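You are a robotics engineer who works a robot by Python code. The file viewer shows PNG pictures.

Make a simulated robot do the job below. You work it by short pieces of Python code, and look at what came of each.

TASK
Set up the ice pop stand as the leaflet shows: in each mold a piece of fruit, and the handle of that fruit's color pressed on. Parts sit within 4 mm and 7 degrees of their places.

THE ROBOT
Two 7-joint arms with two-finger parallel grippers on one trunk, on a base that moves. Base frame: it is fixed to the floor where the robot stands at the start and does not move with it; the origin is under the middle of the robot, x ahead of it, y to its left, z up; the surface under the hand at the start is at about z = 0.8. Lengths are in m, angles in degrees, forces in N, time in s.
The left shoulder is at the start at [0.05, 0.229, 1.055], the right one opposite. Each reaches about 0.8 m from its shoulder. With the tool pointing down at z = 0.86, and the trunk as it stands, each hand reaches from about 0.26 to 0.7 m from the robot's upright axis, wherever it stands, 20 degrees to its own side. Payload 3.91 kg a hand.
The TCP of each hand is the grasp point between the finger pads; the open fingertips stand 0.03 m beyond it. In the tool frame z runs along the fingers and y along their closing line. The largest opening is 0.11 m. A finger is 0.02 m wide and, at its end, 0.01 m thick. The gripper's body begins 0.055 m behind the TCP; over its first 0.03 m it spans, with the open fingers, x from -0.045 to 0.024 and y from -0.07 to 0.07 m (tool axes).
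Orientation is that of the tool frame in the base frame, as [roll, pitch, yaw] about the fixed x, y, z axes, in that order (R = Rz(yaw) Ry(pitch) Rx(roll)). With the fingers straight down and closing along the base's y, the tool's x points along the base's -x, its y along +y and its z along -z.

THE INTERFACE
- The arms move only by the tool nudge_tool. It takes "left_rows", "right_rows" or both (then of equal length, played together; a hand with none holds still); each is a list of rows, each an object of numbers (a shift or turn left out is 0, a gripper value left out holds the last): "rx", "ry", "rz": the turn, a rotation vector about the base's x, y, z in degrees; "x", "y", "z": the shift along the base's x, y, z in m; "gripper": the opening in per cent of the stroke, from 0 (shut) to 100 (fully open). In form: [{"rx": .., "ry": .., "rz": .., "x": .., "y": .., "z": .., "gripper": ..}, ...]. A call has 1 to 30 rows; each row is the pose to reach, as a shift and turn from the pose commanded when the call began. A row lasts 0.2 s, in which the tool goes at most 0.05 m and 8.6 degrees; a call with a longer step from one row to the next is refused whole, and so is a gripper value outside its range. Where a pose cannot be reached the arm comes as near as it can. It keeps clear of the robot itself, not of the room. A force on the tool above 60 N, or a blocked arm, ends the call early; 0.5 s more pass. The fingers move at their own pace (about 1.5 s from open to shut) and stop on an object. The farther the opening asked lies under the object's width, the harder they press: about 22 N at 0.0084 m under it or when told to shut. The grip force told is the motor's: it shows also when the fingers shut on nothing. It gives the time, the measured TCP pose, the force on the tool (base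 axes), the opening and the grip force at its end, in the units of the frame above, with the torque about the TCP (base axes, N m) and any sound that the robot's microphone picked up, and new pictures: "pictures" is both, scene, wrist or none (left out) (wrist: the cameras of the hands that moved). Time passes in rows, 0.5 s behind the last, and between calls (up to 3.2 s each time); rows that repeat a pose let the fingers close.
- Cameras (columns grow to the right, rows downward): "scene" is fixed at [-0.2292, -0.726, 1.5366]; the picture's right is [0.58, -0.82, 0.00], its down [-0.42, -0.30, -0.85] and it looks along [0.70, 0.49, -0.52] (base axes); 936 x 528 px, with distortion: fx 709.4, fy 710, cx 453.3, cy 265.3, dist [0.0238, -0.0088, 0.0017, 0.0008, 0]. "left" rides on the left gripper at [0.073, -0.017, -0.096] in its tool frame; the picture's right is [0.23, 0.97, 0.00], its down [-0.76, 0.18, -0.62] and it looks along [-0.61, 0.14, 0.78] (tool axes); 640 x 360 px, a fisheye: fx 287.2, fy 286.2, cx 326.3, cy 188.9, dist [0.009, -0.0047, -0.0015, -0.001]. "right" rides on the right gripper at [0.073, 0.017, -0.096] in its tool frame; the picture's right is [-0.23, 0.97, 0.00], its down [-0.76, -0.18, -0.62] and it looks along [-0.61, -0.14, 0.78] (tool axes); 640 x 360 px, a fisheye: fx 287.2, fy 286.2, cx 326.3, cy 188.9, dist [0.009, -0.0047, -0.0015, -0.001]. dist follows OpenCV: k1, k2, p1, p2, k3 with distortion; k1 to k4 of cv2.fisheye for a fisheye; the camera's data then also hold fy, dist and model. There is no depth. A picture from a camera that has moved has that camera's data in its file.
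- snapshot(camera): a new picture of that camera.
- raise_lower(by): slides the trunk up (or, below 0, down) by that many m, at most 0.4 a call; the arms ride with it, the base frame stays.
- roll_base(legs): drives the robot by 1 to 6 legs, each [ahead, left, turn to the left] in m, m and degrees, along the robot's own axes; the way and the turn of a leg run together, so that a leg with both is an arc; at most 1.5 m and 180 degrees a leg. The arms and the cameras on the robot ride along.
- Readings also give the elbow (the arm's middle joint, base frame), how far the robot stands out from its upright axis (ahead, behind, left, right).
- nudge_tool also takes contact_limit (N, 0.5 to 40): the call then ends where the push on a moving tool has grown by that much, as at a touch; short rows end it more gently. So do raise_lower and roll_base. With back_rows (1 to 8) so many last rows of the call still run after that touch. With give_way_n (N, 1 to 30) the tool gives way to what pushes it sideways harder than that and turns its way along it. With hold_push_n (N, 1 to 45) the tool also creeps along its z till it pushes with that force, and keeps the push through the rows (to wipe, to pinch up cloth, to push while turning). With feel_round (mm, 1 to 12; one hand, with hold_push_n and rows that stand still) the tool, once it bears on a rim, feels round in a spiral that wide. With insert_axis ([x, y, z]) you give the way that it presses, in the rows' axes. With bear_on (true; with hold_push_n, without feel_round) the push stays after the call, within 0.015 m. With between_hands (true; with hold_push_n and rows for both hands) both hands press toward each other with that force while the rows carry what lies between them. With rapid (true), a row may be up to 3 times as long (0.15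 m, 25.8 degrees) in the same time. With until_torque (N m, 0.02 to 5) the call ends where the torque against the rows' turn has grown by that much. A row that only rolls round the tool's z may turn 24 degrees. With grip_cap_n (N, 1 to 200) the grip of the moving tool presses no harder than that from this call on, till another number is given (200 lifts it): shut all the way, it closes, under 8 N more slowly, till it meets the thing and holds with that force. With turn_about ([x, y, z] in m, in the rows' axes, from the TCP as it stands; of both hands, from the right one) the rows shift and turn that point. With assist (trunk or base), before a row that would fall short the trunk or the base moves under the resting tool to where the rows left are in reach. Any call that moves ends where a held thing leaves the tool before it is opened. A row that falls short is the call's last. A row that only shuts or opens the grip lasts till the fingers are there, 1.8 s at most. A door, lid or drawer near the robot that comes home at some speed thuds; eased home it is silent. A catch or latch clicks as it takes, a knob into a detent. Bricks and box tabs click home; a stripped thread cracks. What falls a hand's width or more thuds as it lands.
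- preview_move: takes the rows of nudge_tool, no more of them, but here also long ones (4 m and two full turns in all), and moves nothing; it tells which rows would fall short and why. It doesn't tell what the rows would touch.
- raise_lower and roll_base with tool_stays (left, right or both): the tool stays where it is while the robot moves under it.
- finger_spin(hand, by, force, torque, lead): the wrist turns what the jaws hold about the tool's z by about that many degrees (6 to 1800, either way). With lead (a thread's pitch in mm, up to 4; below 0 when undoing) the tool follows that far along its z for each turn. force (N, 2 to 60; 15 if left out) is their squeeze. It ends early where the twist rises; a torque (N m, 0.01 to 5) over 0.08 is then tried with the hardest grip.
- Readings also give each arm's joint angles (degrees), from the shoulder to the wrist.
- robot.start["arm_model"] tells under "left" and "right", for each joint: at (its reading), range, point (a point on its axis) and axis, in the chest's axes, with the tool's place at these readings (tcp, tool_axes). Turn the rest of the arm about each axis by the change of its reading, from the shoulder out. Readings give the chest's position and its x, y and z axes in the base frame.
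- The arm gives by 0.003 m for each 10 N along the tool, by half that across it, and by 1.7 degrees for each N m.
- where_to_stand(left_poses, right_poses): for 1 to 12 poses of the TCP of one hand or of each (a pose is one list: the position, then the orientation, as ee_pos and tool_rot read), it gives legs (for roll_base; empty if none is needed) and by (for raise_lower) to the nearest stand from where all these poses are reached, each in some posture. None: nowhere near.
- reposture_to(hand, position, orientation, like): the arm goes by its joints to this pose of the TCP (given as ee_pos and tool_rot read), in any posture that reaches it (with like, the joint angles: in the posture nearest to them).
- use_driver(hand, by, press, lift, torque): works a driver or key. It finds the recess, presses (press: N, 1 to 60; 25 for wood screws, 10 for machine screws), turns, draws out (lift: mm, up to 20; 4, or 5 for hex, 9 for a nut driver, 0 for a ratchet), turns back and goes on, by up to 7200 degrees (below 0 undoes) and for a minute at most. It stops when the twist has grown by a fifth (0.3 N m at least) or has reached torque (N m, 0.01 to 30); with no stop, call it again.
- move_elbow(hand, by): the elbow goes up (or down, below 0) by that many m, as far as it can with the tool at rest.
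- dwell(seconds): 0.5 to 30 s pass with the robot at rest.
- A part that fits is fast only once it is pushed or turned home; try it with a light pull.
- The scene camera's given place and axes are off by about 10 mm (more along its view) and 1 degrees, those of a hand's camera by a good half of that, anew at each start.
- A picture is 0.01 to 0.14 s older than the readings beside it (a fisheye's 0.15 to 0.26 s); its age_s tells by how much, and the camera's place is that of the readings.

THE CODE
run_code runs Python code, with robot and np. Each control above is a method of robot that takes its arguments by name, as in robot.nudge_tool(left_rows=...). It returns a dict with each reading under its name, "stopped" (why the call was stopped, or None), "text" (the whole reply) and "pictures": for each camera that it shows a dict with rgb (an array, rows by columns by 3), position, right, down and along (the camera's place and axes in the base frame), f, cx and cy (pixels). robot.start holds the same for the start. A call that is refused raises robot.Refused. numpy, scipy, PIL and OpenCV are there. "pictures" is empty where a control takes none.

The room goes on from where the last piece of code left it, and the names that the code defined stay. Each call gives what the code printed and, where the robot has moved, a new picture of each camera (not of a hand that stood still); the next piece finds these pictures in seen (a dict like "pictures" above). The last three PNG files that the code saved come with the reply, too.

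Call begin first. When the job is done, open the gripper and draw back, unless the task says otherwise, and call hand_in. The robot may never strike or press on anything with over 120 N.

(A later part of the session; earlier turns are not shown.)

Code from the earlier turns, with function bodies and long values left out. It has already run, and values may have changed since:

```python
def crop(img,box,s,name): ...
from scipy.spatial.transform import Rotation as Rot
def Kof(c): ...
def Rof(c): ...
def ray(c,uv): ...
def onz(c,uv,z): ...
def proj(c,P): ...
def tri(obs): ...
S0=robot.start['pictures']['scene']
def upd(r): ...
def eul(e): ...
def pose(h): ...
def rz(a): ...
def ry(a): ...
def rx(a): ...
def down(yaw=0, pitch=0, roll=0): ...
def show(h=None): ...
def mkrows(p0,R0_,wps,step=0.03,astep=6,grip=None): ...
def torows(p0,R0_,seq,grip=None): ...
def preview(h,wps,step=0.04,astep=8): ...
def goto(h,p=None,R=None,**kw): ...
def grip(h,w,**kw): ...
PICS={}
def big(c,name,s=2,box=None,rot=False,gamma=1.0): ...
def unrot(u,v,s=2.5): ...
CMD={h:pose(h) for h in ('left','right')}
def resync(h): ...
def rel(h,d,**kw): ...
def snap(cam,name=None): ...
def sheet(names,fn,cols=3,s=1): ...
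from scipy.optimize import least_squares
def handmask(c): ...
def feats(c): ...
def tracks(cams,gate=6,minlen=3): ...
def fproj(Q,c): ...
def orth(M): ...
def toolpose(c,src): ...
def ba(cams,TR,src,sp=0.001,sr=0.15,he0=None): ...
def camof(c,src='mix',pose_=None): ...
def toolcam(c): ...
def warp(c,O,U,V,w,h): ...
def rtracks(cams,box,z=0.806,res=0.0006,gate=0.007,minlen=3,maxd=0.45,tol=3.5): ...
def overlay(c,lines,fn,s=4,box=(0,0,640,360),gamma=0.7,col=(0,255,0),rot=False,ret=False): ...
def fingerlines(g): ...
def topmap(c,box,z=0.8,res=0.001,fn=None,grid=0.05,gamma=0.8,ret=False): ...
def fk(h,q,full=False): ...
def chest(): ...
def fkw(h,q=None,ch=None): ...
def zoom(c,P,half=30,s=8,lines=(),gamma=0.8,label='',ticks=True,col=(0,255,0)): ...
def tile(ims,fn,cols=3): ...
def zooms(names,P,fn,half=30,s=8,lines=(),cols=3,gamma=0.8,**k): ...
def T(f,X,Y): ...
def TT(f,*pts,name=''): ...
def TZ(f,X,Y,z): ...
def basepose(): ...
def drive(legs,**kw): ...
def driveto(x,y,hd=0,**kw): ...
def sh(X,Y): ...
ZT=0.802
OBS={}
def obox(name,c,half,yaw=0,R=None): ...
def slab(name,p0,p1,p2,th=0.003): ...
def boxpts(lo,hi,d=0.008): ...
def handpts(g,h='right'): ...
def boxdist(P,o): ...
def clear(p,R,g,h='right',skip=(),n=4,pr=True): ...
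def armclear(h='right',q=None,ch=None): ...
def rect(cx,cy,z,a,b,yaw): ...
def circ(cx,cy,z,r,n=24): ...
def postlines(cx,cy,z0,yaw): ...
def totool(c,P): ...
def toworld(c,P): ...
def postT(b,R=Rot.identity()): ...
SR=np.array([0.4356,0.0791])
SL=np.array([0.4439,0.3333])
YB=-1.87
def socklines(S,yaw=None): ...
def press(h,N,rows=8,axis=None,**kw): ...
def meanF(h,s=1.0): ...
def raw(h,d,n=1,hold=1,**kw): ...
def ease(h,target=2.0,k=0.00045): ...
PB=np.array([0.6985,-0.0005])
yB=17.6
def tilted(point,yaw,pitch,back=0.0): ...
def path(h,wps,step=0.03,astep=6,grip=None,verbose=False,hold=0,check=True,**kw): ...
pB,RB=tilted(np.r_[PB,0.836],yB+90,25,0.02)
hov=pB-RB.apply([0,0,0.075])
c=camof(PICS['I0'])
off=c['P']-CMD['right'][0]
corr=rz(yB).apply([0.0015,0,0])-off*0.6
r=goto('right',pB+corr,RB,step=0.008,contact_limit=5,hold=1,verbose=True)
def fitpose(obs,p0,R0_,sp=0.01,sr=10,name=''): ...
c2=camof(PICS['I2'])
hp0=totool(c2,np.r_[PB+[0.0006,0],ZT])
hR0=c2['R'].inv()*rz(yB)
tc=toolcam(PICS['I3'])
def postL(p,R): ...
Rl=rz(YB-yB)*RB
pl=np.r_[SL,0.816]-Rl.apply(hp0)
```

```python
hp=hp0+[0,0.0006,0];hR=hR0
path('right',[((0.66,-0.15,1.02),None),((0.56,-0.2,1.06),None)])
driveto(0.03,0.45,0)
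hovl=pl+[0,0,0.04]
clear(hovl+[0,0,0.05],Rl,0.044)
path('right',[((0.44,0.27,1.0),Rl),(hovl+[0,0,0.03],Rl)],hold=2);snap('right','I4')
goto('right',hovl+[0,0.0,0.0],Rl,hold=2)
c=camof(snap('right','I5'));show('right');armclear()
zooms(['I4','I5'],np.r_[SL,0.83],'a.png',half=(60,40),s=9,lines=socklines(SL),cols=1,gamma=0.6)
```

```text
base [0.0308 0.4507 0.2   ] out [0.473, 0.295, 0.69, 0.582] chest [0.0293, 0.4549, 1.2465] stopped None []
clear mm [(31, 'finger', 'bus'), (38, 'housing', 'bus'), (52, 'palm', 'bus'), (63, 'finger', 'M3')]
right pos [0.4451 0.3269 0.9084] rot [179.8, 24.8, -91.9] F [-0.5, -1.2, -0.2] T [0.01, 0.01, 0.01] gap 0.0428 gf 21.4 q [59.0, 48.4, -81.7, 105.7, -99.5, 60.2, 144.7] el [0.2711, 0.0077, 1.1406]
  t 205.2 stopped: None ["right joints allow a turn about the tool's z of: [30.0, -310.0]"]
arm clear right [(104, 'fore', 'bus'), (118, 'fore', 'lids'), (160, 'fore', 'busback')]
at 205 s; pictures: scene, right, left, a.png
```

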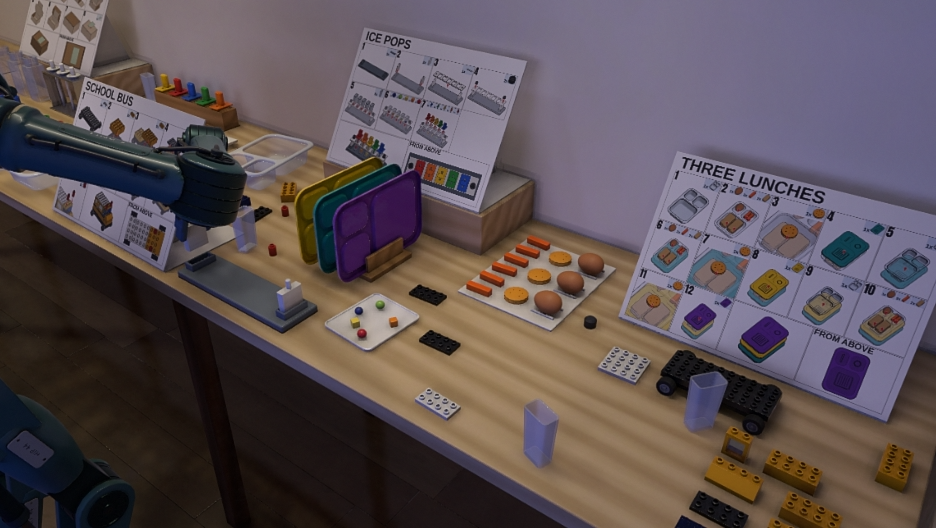

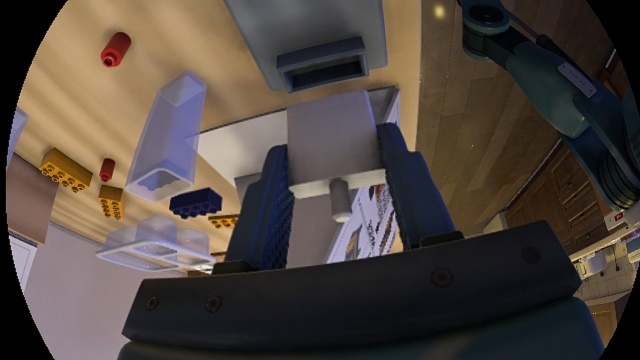

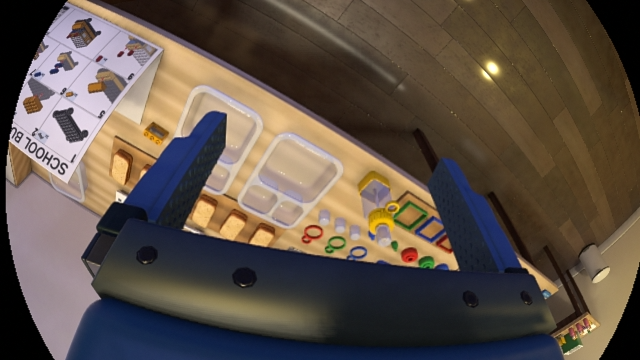

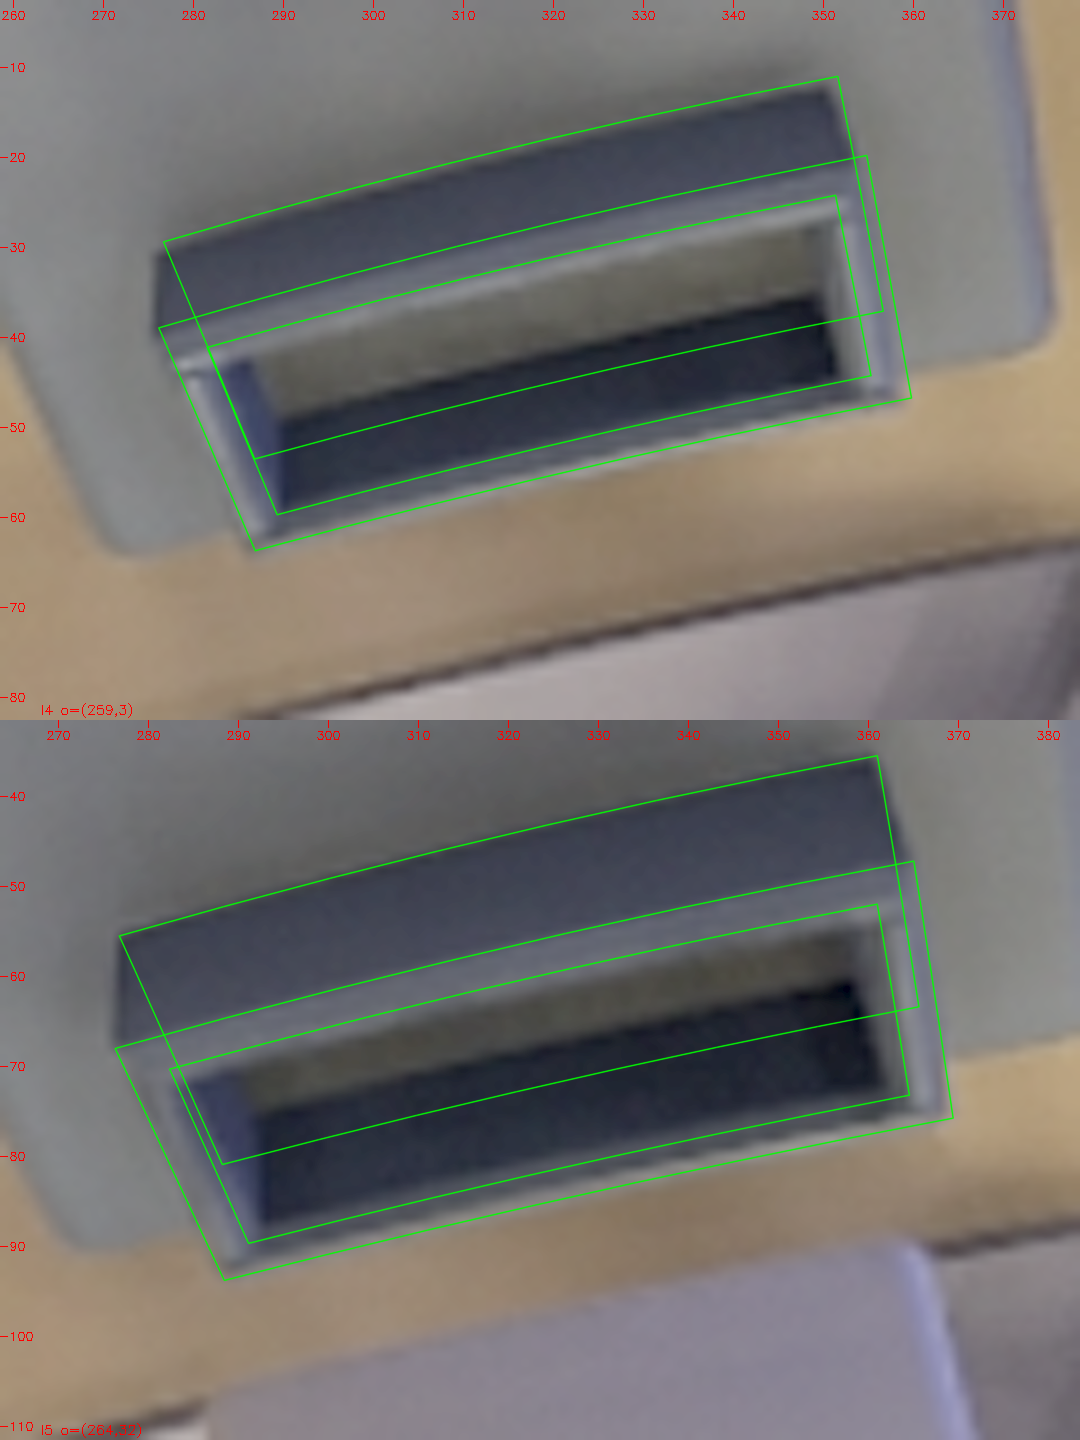

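```python
d=np.r_[SL+[0.0002,0.0002],0.833]-toworld(c,hp);print(d, (c['R']*hR).as_euler('xyz',degrees=True))
rel('right',d,step=0.01,hold=2)
c=camof(snap('right','I6'));print(toworld(c,hp))
zooms(['I6'],np.r_[SL,0.83],'a.png',half=(60,40),s=9,lines=socklines(SL)+[toworld(c,l) for l in postL(hp,hR)],cols=1,gamma=0.6)
```

```text
[-0.0009 -0.0015 -0.0227] [-0.1746  0.1152 -1.9333]
[0.4438 0.3325 0.8342]
at 206 s; pictures: scene, right, a.png
```

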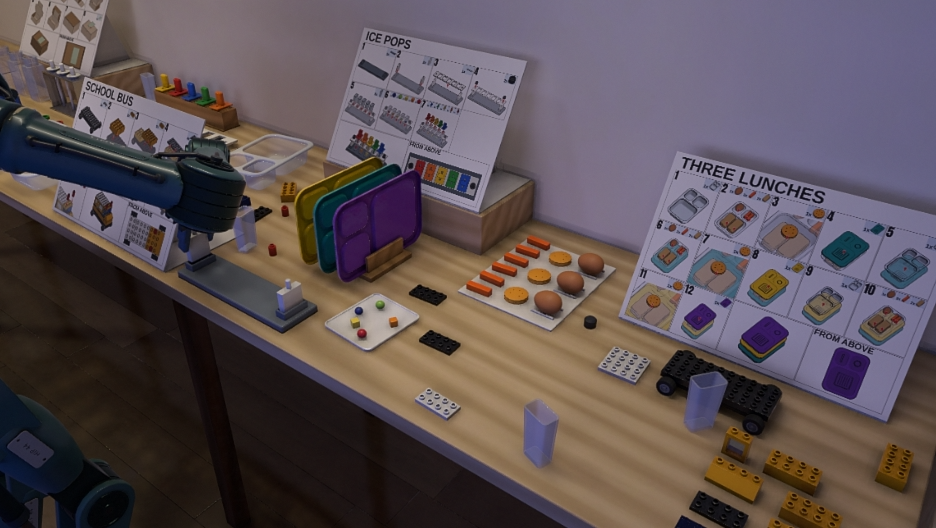

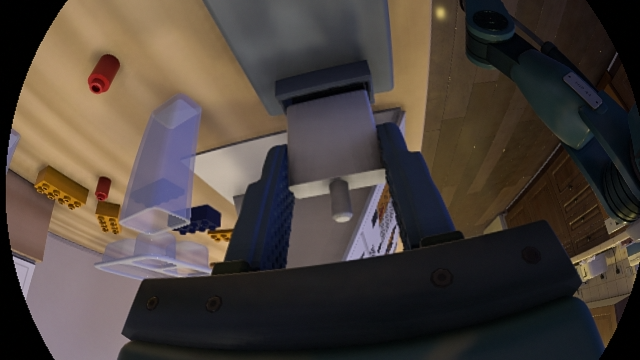

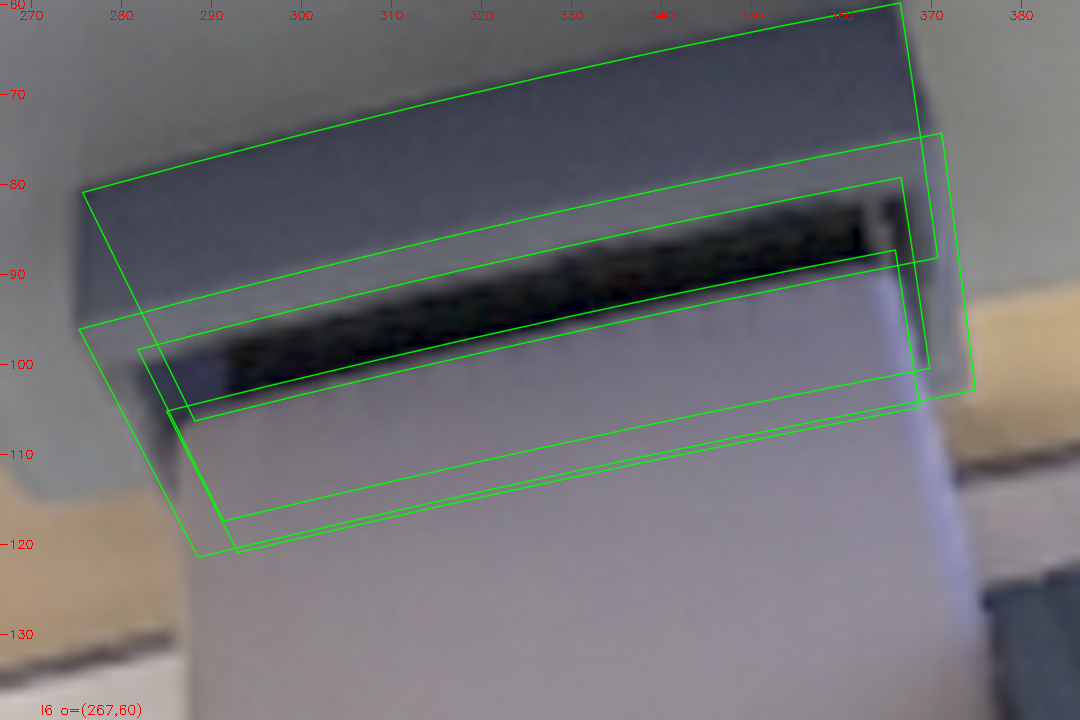

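```python
rel('right',(0.0005,0.0003,0))
r=rel('right',(0,0,-0.021),step=0.002,contact_limit=5,verbose=True)
c=camof(snap('right','I7'));print(toworld(c,hp))
zooms(['I7'],np.r_[SL,0.84],'a.png',half=(65,60),s=7,cols=1,gamma=0.6,lines=[toworld(c,l) for l in postL(hp,hR)][1:])
```

```text
right pos [0.4446 0.3247 0.8693] rot [-179.9, 24.8, -91.9] F [0.1, -2.2, 4.4] T [-0.06, 0.01, 0.01] gap 0.0428 gf 21.5 q [55.1, 46.8, -82.9, 101.3, -101.8, 56.2, 141.9] el [0.2624, 0.0105, 1.1231]
  t 208.9 stopped: None ["right joints allow a turn about the tool's z of: [30.0, -310.0]"]
  err mm [-1.4 -0.6 -3.2] deg 0.23
[0.4449 0.333  0.8161]
at 209 s; pictures: scene, right, a.png
```

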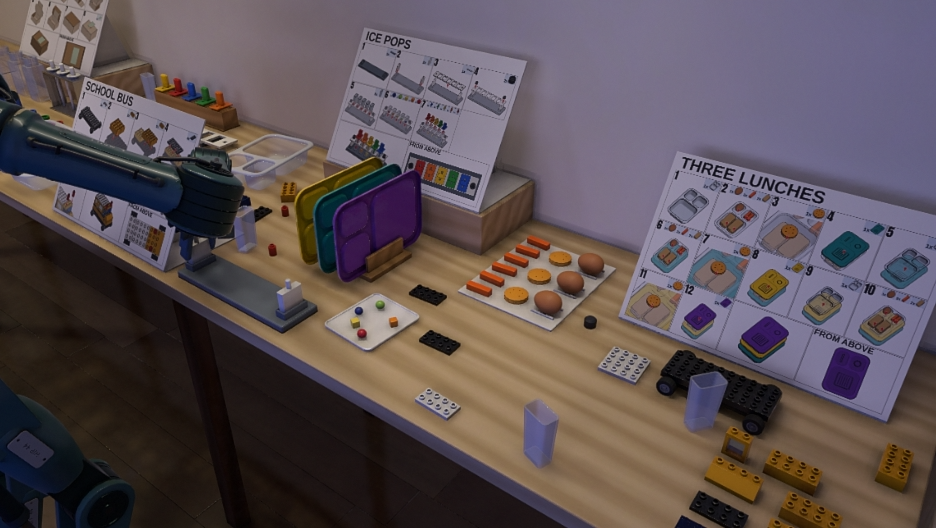

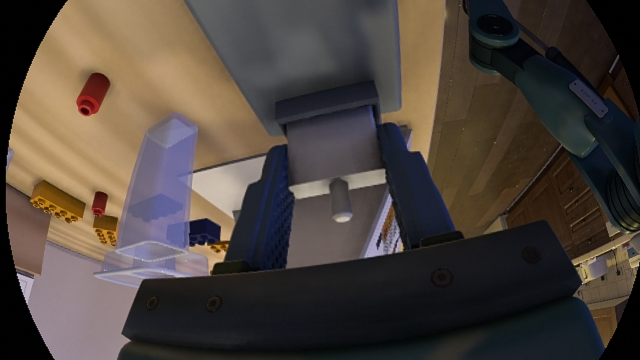

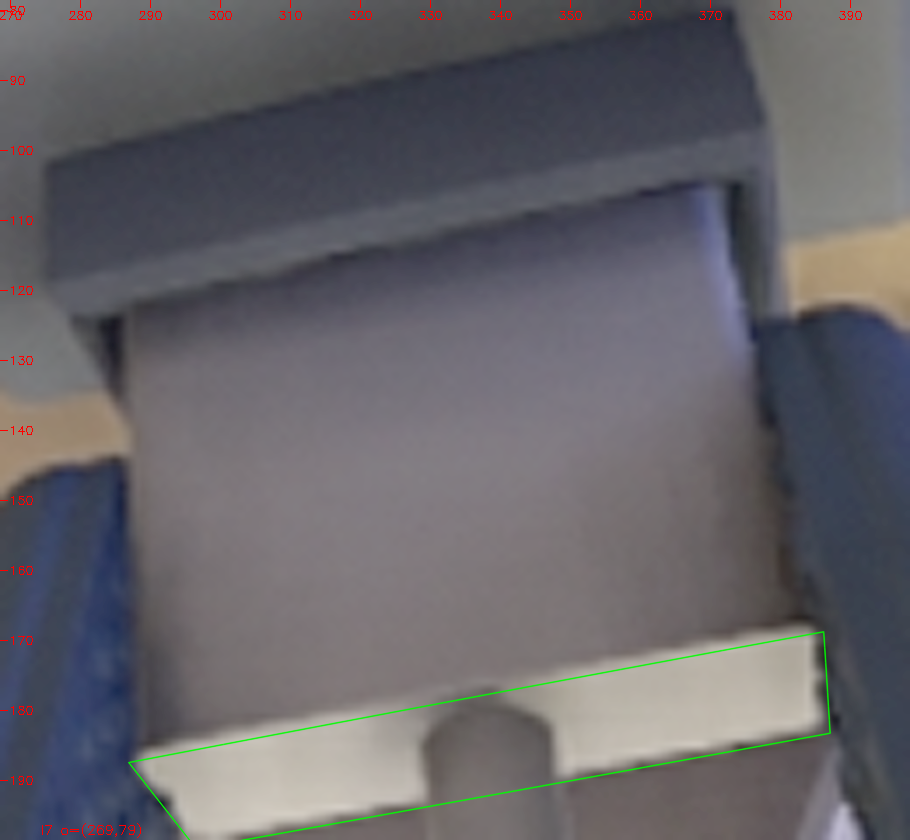

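```python
rel('right',(0,0,0.0015))
grip('right',0.062)
p,R=CMD['right'];goto('right',p-R.apply([0,0,0.06]),step=0.012,hold=2);snap('right','J0')
goto('right',(0.43,0.22,1.0),down(-260,5),hold=2);snap('right','J1')
path('right',[((0.42,0.2,1.05),down(-180)),((0.42,0.2,1.04),down(-90)),((0.42,0.2,1.0),down(-20))],grip=100,hold=2)
goto('right',(0.41,0.205,0.96),down(-2),hold=2);snap('right','J2')
goto('right',(0.42,0.28,0.94),down(-2),hold=2);snap('right','J3')
goto('right',(0.42,0.11,0.94),down(-10),hold=2);snap('right','J4');show('right')
obox('postL',(*SL,0.849),(0.022,0.007,0.033),YB)
zooms(['J0','J2','J3'],np.r_[SL,0.865],'a.png',half=40,s=6,lines=postlines(*SL,0.816,YB)[1:])
zooms(['J2','J4','H11'],np.r_[SR,0.865],'b.png',half=40,s=6,lines=postlines(*SR,0.816,YB)[1:])
```

```text
right pos [0.4446 0.3255 0.8692] rot [-179.9, 24.7, -91.9] F [-0.2, 0.5, 0.1] T [0.0, -0.04, 0.02] gap 0.0618 gf 0.0 q [55.0, 46.7, -83.0, 101.4, -102.1, 56.2, 142.2] el [0.2691, 0.0134, 1.121]
  t 210.3 stopped: None ["right joints allow a turn about the tool's z of: [30.0, -310.0]"]
right pos [0.4195 0.1118 0.9394] rot [179.7, -0.1, 169.8] F [0.6, -0.9, 0.3] T [-0.01, -0.01, 0.0] gap 0.1102 gf 0.1 q [69.1, 72.0, -87.9, 110.9, -102.4, 75.6, -129.6] el [0.187, -0.0614, 1.2041]
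  t 226.3 stopped: None ["right joints allow a turn about the tool's z of: [300.0, -40.0]"]
at 226 s; pictures: scene, right, a.png, b.png
```

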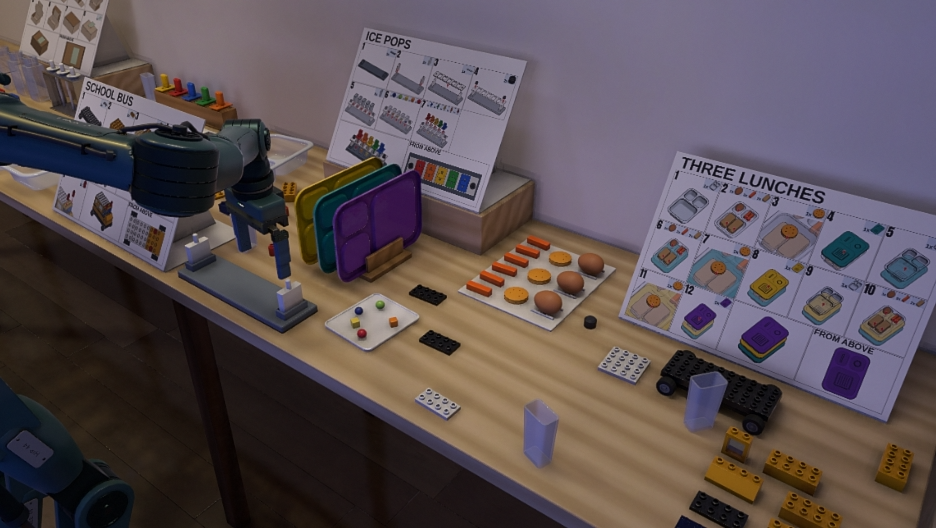

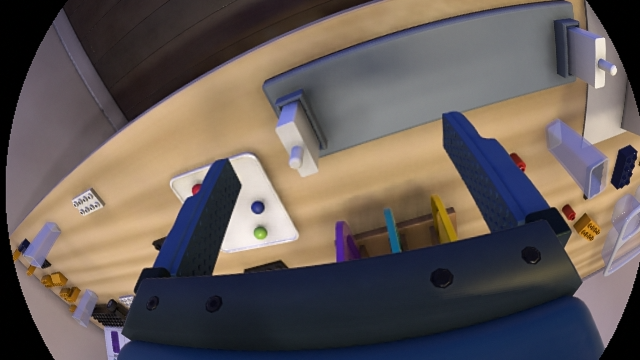

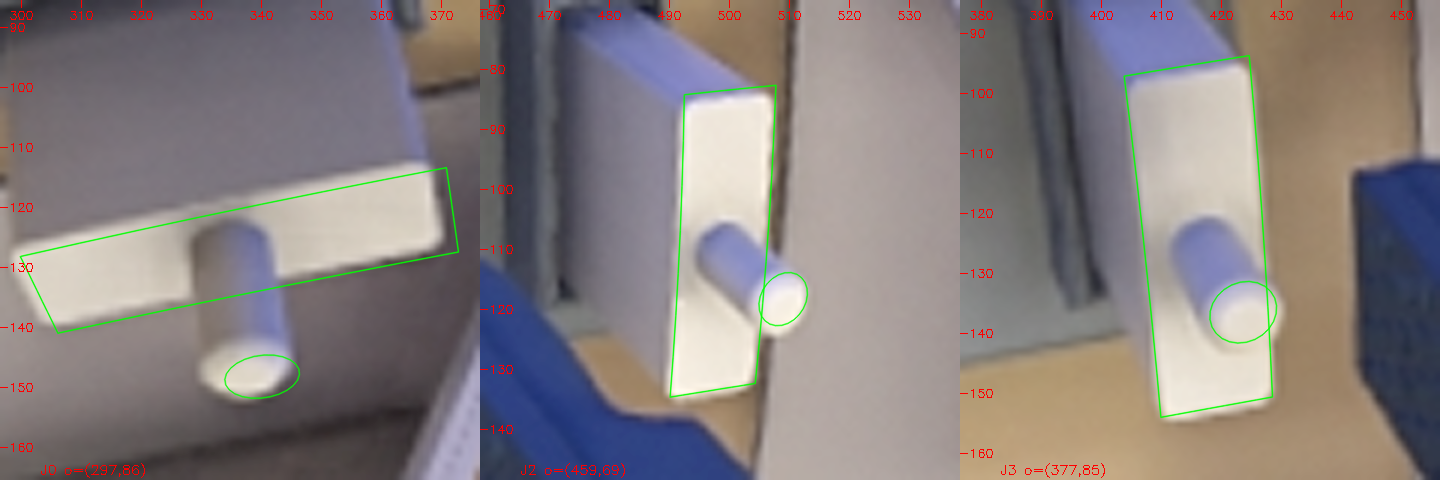

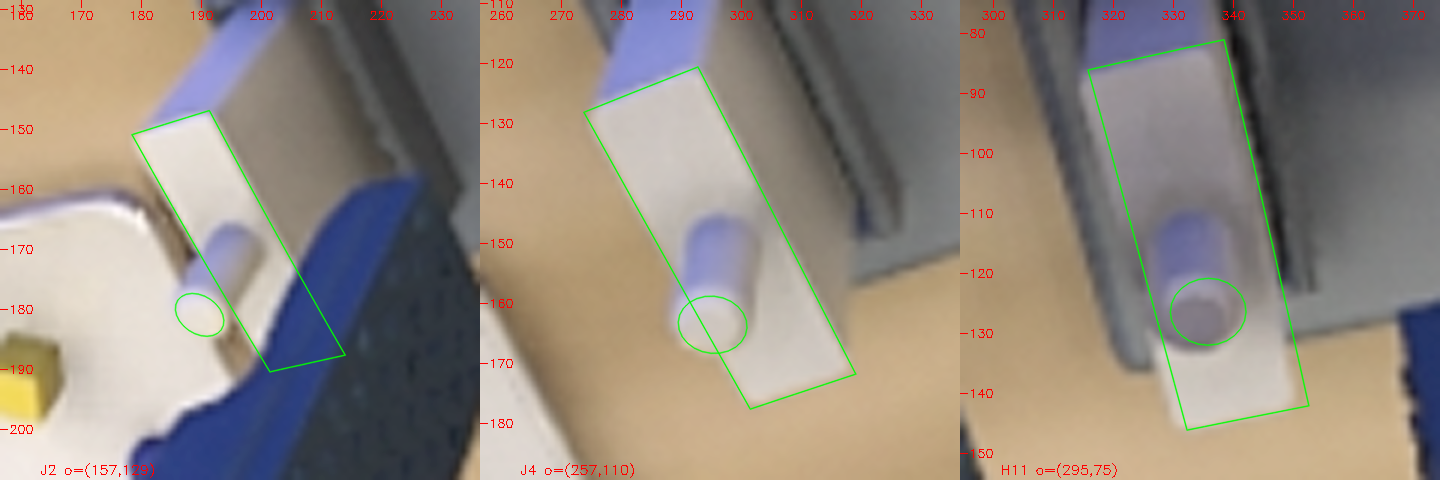

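```python
PINL=np.array([0.4447,0.3333]);PINR=np.array([0.4358,0.0788])
goto('right',(0.40,0.15,1.08),down(-10));goto('right',(0.42,0.2,1.22),down(-10))
driveto(0.05,1.22,0)
snap('left','K0');snap('right','K1')
goto('right',(0.62,0.98,1.15),down(-5,10),hold=2);snap('right','K2');show();armclear()
sheet(['K0','K1','K2'],'a.png',2,1.5)
```

```text
base [ 0.0558  1.2076 -0.8   ] out [0.439, 0.295, 0.69, 0.546] chest [0.0558, 1.2103, 1.2456] stopped None []
left pos [0.2842 1.828  1.2202] rot [180.0, 0.2, -161.0] F [0.8, 0.6, -0.3] T [0.01, -0.01, 0.0] gap 0.11 gf 0.1 q [113.4, 17.0, 75.6, 90.9, 67.6, 96.4, 87.8] el [0.3737, 1.5423, 1.3678]
right pos [0.62   0.9816 1.1498] rot [-179.8, 10.0, 174.9] F [-0.4, -0.4, 0.2] T [0.02, -0.04, -0.01] gap 0.1102 gf 0.0 q [99.6, 37.9, -88.9, 80.1, -91.1, 91.6, -133.6] el [0.3553, 0.8005, 1.2925]
  t 238.3 stopped: None ["right joints allow a turn about the tool's z of: [300.0, -30.0]"]
arm clear right [(219, 'fore', 'bus'), (243, 'upper', 'bus'), (289, 'upper', 'busback')]
at 238 s; pictures: scene, right, left, a.png
```

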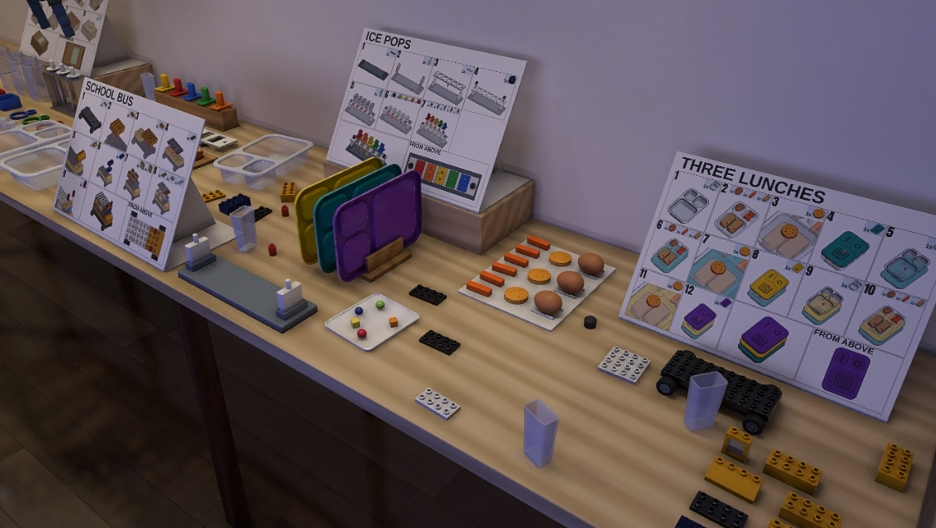

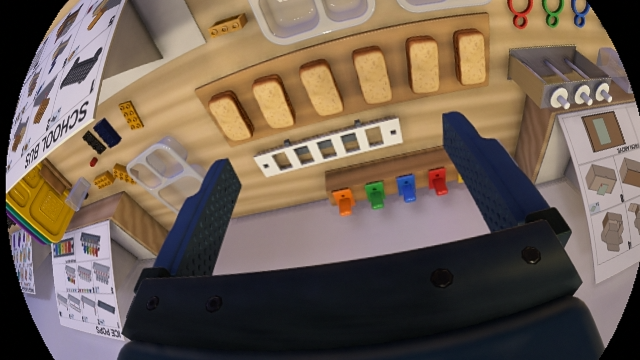

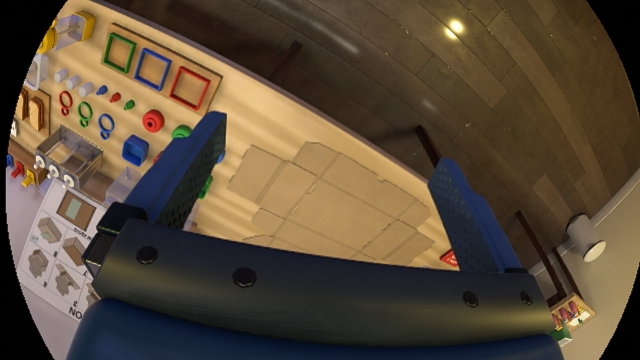

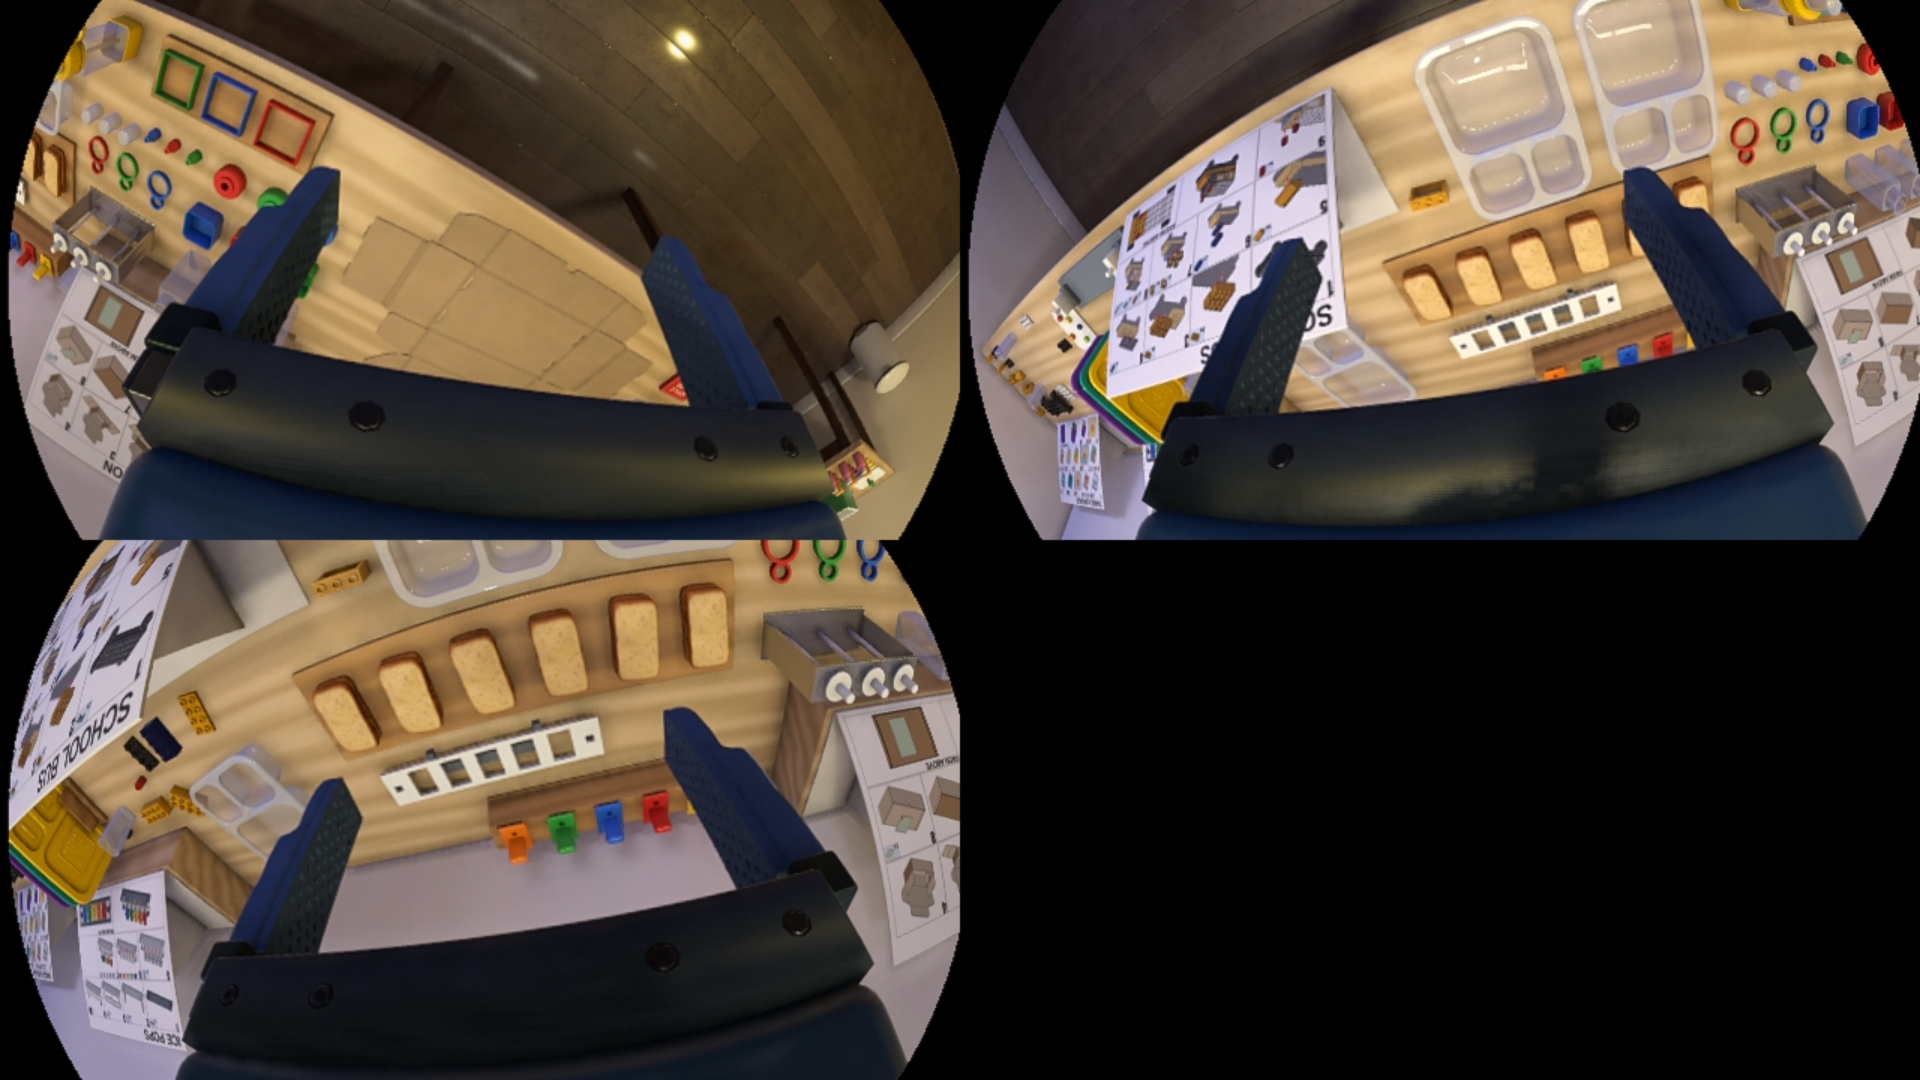

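```python
c=camof(PICS['K0']);print('legs',onz(c,(297,43),0.0),onz(c,(417,127),0.0),'edge',onz(c,(200,45),ZT),onz(c,(400,165),ZT))
B1=camof(PICS['B1']);B1['position']=B1['position']-[0.0287,0.0345,0]
S=dict(S0);S['position']=S0['position']-[0.16,0.078,0]
ur=lambda X,Y:np.array([639.5-(X+.5)/2.5,359.5-(Y+.5)/2.5])
print('hip pitch',tri([(B1,ur(478,511)),(S,np.array([203,452.]))]))
print('thigh label',tri([(B1,ur(598,680)),(S,np.array([258,503.]))]))
for X,Y in ((660,300),(655,340),(700,465),(770,590),(797,660)): 
    d=ray(B1,ur(X,Y));print((X,Y),[ (B1['position']+d*(y-B1['position'][1])/d[1]).round(3) for y in (0.0,0.13)])
print(robot.where_to_stand(right_poses=[[0.88,0.915,0.85,180,10,178],[0.97,1.05,0.92,180,30,178]])['text'])
```

```text
legs [0.4797 1.7825 0.    ] [0.5188 2.5147 0.    ] edge [0.4098 1.6243 0.802 ] [0.4328 2.1013 0.802 ]
hip pitch (array([-0.0433, -0.1713,  0.8594]), [array([-1. ,  3.1]), array([1.2, 4.7])])
thigh label (array([ 0.017 , -0.1777,  0.7061]), [array([-1.1,  4.7]), array([2.9, 6.5])])
(660, 300) [array([0.077, 0.   , 0.957]), array([0.045, 0.13 , 0.931])]
(655, 340) [array([0.067, 0.   , 0.922]), array([0.032, 0.13 , 0.888])]
(700, 465) [array([0.088, 0.   , 0.798]), array([0.058, 0.13 , 0.737])]
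(770, 590) [array([0.137, 0.   , 0.651]), array([0.118, 0.13 , 0.558])]
(797, 660) [array([0.155, 0.   , 0.553]), array([0.139, 0.13 , 0.439])]
legs: [[0.15, 0.0, 0.0], [0.0, 0.0, 30.0]]
by: -0.2
at 238 s; pictures: scene
```

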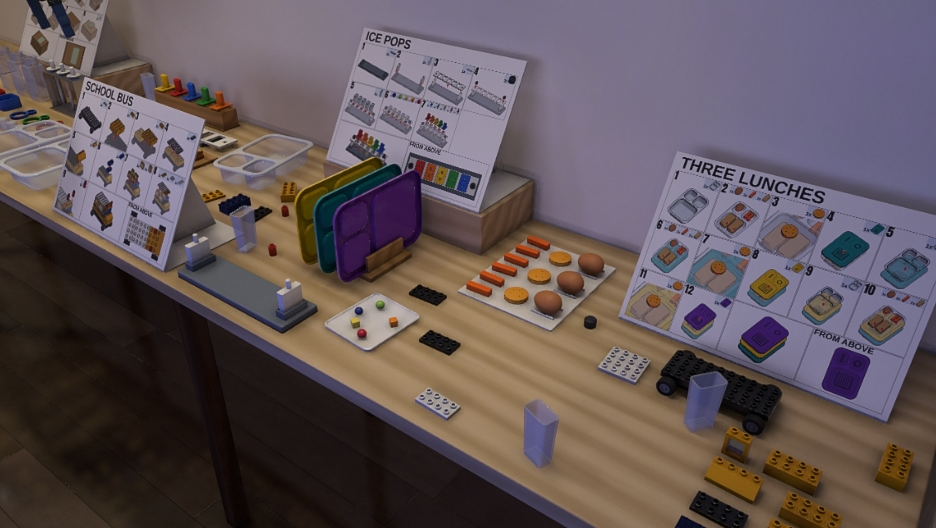

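```python
obox('box2',(0.94,1.56,0.85),(0.11,0.23,0.05),-2.2)
slab('leaf2',(0.84,1.35,0.89),(0.857,1.78,0.89),(0.99,1.345,1.16),0.003)
obox('vend',(0.80,1.36,0.88),(0.04,0.09,0.08),-2.2)
path('right',[((0.56,1.0,1.18),down(-90,0)),((0.56,1.02,1.18),down(-182,0)),((0.58,1.02,1.17),down(-182,-20))])
driveto(0.245,1.25,0)
goto('right',(0.84,0.98,1.04),down(-182,-20),hold=2);snap('right','K3');show('right');armclear()
```

```text
base [ 0.2342  1.2493 -0.9   ] out [0.582, 0.295, 0.69, 0.485] chest [0.2356, 1.25, 1.2474] stopped stopped in leg 1: the robot was blocked (the scanner: something stands in the base's way); the commanded pose is now the measured one ['stops so far: 1', "stopped in leg 1: the robot was blocked (the scanner: something stands in the base's way); the commanded pose is now the measured one"]
right pos [0.8381 0.9782 1.0399] rot [-179.9, -20.0, -2.0] F [-0.1, 1.1, 0.2] T [0.0, 0.01, 0.02] gap 0.1102 gf 0.1 q [93.1, 42.8, -100.3, 79.9, -99.5, 66.8, 41.5] el [0.5185, 0.822, 1.2575]
  t 253.8 stopped: None ["right joints allow a turn about the tool's z of: [130.0, -210.0]", 'stops so far: 1']
arm clear right [(130, 'fore', 'bus'), (131, 'upper', 'bus'), (224, 'fore', 'wall')]
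at 254 s; pictures: scene, right, left
```

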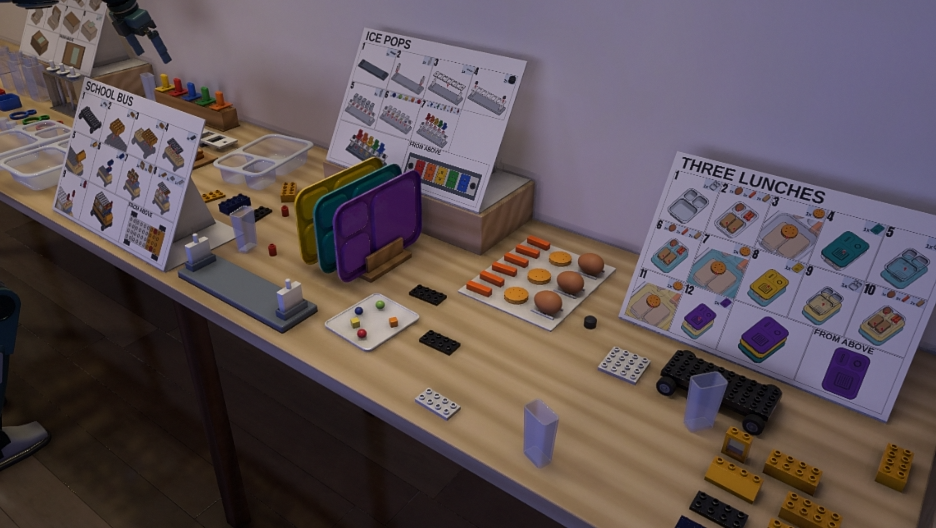

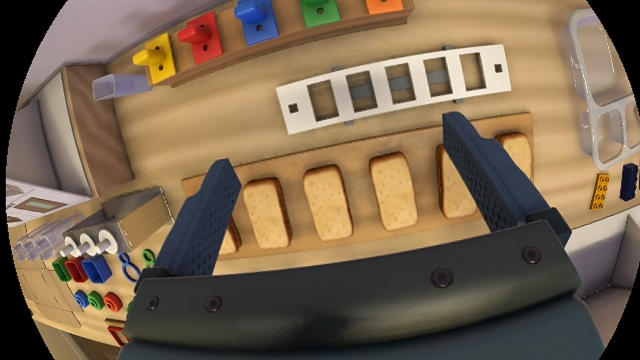

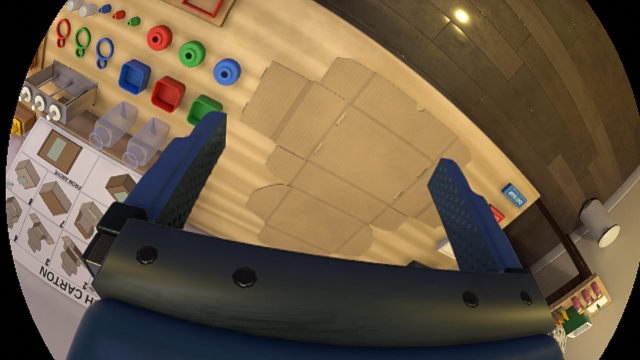

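```python
views=[((0.86,1.06,1.03),down(-182,-28)),((0.85,1.17,1.04),down(-170,-28)),((0.85,0.93,0.97),down(-182,-22)),((0.84,0.92,0.93),down(-182,-15))]
for i,(p,R) in enumerate(views):
    goto('right',p,R,hold=2);snap('right','K%d'%(i+4));armclear()
show('right')
topmap(camof(PICS['K7']),(0.82,0.94,0.74,1.08),z=0.83,res=0.00022,fn='a.png',grid=0.02)
sheet(['K4','K5','K6','K7'],'b.png',2,1.5)
```

```text
arm clear right [(128, 'upper', 'bus'), (133, 'fore', 'bus'), (229, 'upper', 'busback')]
arm clear right [(152, 'upper', 'bus'), (157, 'fore', 'bus'), (219, 'fore', 'vend')]
arm clear right [(80, 'fore', 'bus'), (95, 'upper', 'bus'), (183, 'upper', 'busback')]
arm clear right [(73, 'fore', 'bus'), (87, 'upper', 'bus'), (179, 'fore', 'busback')]
right pos [0.8392 0.9206 0.9305] rot [-179.9, -15.4, -1.9] F [-0.2, 0.4, 0.1] T [0.01, 0.02, -0.01] gap 0.1102 gf 0.0 q [82.8, 41.7, -103.7, 66.1, -95.2, 57.3, 29.2] el [0.5221, 0.8258, 1.2126]
  t 260.4 stopped: None ["right joints allow a turn about the tool's z of: [140.0, -200.0]", 'stops so far: 1']
at 260 s; pictures: scene, right, a.png, b.png
```

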